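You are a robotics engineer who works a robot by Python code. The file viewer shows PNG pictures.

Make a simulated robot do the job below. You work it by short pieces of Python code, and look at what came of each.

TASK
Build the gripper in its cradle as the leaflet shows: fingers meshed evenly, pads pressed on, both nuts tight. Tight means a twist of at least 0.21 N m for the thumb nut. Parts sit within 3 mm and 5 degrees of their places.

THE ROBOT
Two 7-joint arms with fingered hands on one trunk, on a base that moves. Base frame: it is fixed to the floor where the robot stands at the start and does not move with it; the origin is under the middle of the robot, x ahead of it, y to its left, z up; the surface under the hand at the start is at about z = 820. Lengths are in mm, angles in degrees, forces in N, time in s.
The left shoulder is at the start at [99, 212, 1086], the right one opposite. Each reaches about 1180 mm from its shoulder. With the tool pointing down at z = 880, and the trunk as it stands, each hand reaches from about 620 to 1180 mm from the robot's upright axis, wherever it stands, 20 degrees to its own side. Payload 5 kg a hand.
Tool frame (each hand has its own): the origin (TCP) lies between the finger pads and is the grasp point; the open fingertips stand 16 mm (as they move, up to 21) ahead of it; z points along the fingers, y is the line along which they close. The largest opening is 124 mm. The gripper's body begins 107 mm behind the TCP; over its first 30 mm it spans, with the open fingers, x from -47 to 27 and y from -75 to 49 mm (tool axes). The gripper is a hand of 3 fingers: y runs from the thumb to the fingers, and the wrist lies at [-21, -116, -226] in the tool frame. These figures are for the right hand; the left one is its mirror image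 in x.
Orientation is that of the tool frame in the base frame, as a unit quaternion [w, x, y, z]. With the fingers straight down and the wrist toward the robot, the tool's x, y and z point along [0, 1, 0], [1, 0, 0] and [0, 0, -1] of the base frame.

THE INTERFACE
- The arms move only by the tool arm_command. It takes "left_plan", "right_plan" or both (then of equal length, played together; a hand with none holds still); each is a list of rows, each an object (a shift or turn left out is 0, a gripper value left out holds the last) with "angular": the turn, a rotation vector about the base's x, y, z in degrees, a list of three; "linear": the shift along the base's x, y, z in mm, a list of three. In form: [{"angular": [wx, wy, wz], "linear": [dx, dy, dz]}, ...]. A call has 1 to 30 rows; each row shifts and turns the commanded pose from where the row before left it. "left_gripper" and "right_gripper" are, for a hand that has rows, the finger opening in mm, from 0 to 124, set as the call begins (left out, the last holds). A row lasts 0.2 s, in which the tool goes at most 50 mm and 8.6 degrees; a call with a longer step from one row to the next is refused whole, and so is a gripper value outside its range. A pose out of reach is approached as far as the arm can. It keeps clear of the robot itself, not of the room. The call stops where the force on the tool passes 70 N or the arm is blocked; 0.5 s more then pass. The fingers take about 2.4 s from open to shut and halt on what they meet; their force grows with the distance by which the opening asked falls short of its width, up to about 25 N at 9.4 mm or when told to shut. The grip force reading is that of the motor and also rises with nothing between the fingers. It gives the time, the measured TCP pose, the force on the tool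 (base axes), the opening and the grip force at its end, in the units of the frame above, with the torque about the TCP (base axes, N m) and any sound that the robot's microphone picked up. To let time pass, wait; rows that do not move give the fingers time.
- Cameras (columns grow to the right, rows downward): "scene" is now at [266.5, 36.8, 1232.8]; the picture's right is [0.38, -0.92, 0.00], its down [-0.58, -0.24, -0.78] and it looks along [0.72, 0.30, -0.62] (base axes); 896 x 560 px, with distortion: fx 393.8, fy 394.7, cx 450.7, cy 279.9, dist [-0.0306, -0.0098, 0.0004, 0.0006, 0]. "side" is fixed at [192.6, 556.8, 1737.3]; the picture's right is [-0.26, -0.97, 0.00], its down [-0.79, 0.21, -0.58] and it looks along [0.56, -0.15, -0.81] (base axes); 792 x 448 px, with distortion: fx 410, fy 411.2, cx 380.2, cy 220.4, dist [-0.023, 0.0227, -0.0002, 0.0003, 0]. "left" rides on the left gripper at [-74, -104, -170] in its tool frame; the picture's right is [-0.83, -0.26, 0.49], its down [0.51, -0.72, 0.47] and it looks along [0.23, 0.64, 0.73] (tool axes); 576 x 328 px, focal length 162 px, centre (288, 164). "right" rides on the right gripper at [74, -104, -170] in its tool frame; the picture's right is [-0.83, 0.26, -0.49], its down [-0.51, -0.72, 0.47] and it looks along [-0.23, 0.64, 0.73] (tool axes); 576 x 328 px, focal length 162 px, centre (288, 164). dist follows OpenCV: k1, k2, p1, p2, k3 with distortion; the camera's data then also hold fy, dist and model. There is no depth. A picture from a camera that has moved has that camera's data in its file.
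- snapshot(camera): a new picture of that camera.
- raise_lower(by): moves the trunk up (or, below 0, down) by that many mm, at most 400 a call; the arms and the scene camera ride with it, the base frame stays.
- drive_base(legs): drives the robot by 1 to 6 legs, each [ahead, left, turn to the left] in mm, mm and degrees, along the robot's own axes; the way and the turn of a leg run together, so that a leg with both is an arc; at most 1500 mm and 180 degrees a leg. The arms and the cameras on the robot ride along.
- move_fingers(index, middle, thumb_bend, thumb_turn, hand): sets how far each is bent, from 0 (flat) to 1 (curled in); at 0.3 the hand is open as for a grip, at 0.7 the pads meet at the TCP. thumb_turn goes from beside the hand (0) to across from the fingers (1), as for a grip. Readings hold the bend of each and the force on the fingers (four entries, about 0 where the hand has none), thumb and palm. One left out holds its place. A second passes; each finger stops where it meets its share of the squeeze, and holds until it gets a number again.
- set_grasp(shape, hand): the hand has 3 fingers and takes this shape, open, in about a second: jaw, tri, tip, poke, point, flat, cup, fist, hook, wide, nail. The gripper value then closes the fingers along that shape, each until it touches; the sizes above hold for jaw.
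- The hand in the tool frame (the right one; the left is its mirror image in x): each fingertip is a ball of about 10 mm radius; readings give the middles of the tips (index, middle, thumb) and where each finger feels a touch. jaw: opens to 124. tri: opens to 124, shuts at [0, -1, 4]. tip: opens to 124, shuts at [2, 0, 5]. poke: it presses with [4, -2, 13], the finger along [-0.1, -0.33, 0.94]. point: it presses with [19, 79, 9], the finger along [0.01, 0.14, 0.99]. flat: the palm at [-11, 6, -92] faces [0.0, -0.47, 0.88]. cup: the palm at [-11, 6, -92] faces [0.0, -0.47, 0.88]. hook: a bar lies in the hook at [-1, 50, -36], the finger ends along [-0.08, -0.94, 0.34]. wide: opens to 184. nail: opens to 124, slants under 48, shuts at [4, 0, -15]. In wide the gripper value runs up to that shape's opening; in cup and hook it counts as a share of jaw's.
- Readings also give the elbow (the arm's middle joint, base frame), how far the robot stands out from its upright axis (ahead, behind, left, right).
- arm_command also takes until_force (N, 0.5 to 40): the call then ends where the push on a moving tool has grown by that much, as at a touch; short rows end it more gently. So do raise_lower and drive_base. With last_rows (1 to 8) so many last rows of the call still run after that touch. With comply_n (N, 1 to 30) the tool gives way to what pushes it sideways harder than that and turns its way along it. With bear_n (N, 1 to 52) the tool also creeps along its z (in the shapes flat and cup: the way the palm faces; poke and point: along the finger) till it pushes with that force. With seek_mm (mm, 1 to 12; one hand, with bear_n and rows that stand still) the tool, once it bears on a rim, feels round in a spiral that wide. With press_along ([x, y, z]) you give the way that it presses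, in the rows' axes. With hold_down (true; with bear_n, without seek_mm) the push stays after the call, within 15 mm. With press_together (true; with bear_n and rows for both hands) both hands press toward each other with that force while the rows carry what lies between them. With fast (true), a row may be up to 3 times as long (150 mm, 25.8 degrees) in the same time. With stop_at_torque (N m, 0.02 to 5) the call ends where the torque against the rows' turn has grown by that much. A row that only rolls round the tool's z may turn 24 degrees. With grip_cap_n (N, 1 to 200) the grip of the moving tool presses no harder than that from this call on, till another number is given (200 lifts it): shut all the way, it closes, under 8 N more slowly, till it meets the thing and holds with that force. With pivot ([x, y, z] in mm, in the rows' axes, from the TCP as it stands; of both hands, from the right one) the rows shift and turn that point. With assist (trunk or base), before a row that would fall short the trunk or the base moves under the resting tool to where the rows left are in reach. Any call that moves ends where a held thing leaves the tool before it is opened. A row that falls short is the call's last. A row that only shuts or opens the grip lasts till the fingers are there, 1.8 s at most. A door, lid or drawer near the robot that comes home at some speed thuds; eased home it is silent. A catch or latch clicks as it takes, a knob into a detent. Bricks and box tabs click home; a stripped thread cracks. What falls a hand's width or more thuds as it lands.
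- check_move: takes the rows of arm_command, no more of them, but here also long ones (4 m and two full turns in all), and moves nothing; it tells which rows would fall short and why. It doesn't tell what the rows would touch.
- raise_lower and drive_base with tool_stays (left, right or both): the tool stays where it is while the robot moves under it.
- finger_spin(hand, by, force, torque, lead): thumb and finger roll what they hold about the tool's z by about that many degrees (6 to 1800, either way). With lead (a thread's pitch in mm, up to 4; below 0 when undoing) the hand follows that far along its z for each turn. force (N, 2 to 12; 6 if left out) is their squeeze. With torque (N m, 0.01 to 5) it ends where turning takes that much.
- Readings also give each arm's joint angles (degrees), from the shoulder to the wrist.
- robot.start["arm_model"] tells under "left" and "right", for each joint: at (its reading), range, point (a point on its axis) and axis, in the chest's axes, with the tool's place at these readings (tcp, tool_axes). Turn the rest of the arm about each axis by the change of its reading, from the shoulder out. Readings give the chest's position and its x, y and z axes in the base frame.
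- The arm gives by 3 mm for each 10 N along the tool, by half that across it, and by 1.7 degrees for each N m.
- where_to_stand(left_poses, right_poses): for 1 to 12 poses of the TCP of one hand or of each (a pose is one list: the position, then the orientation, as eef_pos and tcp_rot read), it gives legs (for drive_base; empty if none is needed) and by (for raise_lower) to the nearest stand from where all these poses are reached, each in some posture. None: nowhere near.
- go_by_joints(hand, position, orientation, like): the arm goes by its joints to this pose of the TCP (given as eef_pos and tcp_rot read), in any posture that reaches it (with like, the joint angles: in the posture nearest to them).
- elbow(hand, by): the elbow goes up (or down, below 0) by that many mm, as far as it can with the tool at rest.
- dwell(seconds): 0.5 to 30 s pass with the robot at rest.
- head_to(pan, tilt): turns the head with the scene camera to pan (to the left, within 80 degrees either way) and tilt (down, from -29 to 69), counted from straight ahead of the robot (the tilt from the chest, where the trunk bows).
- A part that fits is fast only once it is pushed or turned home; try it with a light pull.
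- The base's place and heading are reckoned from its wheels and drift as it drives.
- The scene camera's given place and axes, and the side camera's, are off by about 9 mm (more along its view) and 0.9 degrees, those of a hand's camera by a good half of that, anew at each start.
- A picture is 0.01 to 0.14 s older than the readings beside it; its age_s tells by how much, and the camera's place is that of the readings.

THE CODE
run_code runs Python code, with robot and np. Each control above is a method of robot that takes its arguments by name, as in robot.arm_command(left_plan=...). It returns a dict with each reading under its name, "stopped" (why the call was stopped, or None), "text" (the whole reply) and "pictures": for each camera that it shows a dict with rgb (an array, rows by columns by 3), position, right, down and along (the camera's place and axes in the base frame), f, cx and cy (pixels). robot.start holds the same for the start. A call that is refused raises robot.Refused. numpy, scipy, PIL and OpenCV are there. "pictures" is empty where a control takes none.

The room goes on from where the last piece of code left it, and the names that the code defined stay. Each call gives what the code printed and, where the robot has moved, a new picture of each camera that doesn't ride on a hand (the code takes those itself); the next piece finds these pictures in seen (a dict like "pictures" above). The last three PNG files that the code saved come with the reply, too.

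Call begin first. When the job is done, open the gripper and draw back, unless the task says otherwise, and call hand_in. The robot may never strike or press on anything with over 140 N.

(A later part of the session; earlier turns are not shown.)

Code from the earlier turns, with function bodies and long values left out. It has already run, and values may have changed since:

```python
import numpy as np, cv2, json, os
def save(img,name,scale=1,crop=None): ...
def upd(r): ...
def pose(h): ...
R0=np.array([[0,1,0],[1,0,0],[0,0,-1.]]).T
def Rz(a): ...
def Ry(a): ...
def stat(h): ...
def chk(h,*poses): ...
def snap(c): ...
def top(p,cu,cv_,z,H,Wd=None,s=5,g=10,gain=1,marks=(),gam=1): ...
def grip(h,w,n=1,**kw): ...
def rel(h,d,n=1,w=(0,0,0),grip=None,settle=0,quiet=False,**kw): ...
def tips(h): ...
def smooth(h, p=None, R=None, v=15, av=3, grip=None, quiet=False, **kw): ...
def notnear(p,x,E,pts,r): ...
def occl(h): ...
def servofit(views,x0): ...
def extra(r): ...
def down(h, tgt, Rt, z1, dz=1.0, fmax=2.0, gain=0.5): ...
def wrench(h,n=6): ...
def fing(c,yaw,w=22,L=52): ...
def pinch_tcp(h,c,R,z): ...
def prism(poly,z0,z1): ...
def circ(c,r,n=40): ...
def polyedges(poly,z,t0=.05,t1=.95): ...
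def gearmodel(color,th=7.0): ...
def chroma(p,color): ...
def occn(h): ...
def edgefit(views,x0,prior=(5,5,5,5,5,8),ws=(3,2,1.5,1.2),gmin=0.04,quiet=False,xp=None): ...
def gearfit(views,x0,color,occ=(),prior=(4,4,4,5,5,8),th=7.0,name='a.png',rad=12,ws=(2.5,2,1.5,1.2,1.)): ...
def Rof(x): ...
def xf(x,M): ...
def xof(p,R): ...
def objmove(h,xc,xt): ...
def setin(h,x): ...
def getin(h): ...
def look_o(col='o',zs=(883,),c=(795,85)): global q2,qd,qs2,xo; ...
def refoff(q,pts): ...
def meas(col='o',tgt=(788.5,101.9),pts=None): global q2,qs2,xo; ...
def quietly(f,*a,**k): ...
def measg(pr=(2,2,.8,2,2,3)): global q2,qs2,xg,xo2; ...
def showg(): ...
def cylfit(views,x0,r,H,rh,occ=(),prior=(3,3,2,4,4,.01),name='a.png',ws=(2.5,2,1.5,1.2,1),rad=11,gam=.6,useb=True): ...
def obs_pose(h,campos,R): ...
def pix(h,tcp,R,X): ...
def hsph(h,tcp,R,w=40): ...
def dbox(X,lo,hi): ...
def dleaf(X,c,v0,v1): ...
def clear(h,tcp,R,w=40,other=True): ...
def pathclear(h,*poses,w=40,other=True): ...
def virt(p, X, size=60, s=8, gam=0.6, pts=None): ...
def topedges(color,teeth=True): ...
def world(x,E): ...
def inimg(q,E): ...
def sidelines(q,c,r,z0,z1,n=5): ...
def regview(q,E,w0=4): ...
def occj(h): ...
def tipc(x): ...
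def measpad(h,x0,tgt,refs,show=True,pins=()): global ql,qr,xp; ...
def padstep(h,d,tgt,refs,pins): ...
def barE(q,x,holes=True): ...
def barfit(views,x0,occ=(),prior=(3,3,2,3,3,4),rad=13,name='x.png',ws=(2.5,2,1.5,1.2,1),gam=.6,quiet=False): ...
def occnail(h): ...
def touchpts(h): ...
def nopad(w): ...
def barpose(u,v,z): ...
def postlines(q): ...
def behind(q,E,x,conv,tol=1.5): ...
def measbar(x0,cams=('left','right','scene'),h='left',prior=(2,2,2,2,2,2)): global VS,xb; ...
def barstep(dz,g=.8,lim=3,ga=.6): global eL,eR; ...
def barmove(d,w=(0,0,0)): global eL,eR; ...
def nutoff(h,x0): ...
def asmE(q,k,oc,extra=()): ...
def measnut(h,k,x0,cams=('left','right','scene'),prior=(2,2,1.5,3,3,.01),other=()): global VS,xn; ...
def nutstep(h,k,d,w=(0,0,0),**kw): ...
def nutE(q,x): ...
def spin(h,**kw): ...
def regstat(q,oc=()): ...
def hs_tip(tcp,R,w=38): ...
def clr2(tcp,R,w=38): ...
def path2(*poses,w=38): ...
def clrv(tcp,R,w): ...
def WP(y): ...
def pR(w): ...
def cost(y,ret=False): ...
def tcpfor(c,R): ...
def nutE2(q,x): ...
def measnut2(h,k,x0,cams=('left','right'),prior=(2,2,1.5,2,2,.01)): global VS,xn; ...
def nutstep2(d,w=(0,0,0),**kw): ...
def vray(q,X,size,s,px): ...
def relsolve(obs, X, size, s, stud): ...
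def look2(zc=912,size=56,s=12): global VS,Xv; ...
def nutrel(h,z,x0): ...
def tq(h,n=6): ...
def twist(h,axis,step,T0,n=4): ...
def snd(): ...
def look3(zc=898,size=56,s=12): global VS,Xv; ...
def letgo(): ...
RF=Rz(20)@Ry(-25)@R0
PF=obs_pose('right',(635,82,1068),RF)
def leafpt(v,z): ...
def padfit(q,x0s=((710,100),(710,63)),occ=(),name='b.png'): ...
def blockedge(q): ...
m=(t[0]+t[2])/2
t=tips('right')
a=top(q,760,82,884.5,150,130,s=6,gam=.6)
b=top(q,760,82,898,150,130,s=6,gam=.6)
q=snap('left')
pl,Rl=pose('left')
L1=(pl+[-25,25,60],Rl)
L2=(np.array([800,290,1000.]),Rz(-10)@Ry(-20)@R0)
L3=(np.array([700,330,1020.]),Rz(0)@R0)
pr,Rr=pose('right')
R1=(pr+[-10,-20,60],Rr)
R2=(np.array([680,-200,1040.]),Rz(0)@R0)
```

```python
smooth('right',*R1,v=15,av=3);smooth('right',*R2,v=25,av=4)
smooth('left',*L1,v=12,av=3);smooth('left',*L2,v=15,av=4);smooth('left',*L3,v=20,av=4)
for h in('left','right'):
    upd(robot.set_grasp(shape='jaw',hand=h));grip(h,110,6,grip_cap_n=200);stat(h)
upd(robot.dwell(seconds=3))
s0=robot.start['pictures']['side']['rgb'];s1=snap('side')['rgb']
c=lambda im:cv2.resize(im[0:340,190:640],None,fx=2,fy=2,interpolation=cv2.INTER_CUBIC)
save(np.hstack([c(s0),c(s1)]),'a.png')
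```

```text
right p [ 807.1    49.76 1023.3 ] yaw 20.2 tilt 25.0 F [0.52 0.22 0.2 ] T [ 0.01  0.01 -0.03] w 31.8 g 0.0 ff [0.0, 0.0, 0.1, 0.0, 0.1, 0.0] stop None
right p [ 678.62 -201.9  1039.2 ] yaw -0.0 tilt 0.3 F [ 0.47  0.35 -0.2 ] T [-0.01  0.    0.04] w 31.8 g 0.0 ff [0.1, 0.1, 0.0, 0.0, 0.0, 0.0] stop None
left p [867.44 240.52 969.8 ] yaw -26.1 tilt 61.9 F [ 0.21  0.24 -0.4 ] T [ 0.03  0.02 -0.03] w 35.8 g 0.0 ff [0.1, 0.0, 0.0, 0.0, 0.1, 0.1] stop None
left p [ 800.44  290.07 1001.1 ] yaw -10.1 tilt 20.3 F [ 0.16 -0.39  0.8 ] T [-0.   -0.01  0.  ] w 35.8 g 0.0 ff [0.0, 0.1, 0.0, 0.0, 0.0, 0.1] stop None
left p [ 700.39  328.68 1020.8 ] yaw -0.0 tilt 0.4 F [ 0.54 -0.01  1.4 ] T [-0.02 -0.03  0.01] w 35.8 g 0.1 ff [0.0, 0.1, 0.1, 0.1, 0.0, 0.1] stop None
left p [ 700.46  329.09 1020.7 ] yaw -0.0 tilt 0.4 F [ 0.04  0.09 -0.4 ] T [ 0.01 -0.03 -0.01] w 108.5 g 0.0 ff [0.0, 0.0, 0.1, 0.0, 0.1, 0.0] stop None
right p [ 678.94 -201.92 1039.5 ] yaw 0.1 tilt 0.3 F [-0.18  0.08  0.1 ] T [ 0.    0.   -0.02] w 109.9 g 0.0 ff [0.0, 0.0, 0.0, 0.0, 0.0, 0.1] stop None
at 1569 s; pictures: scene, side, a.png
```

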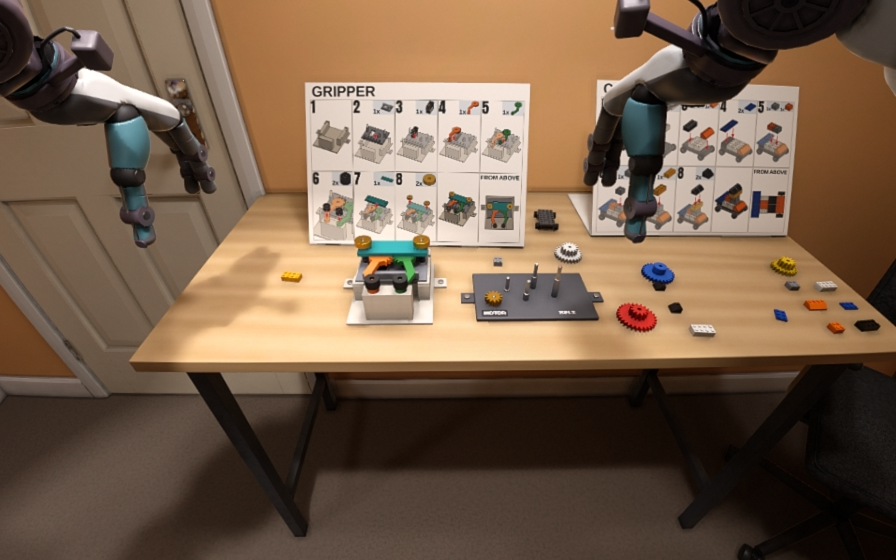

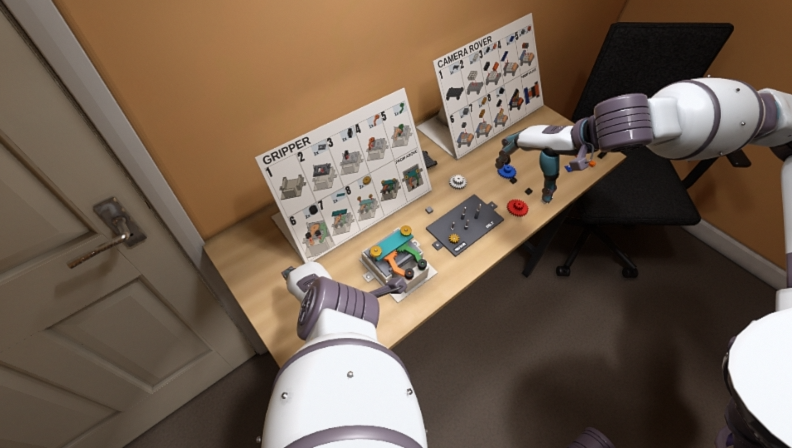

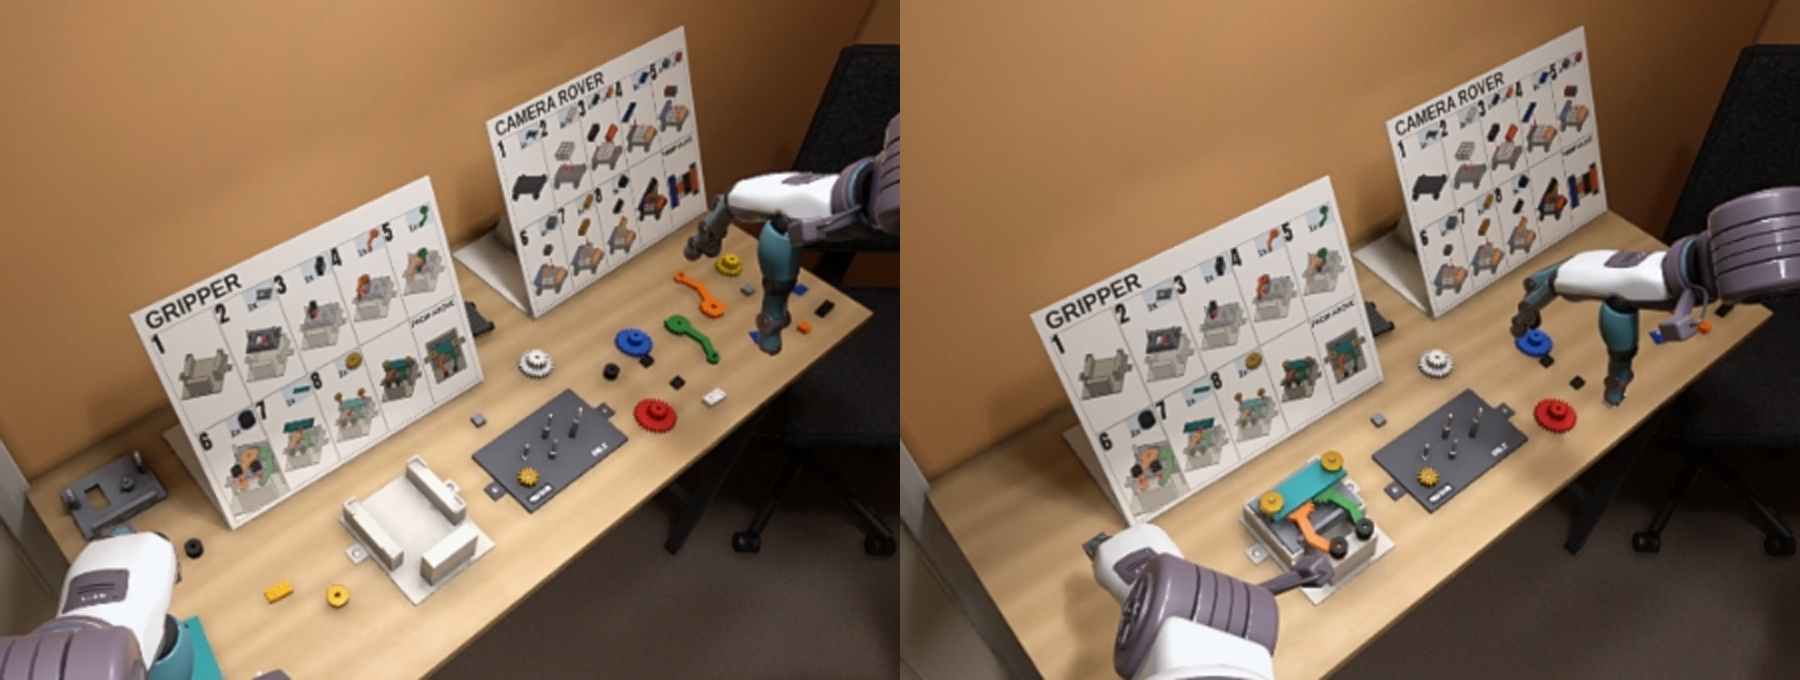

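Request:
hand_in()

```text
Handed in.
```

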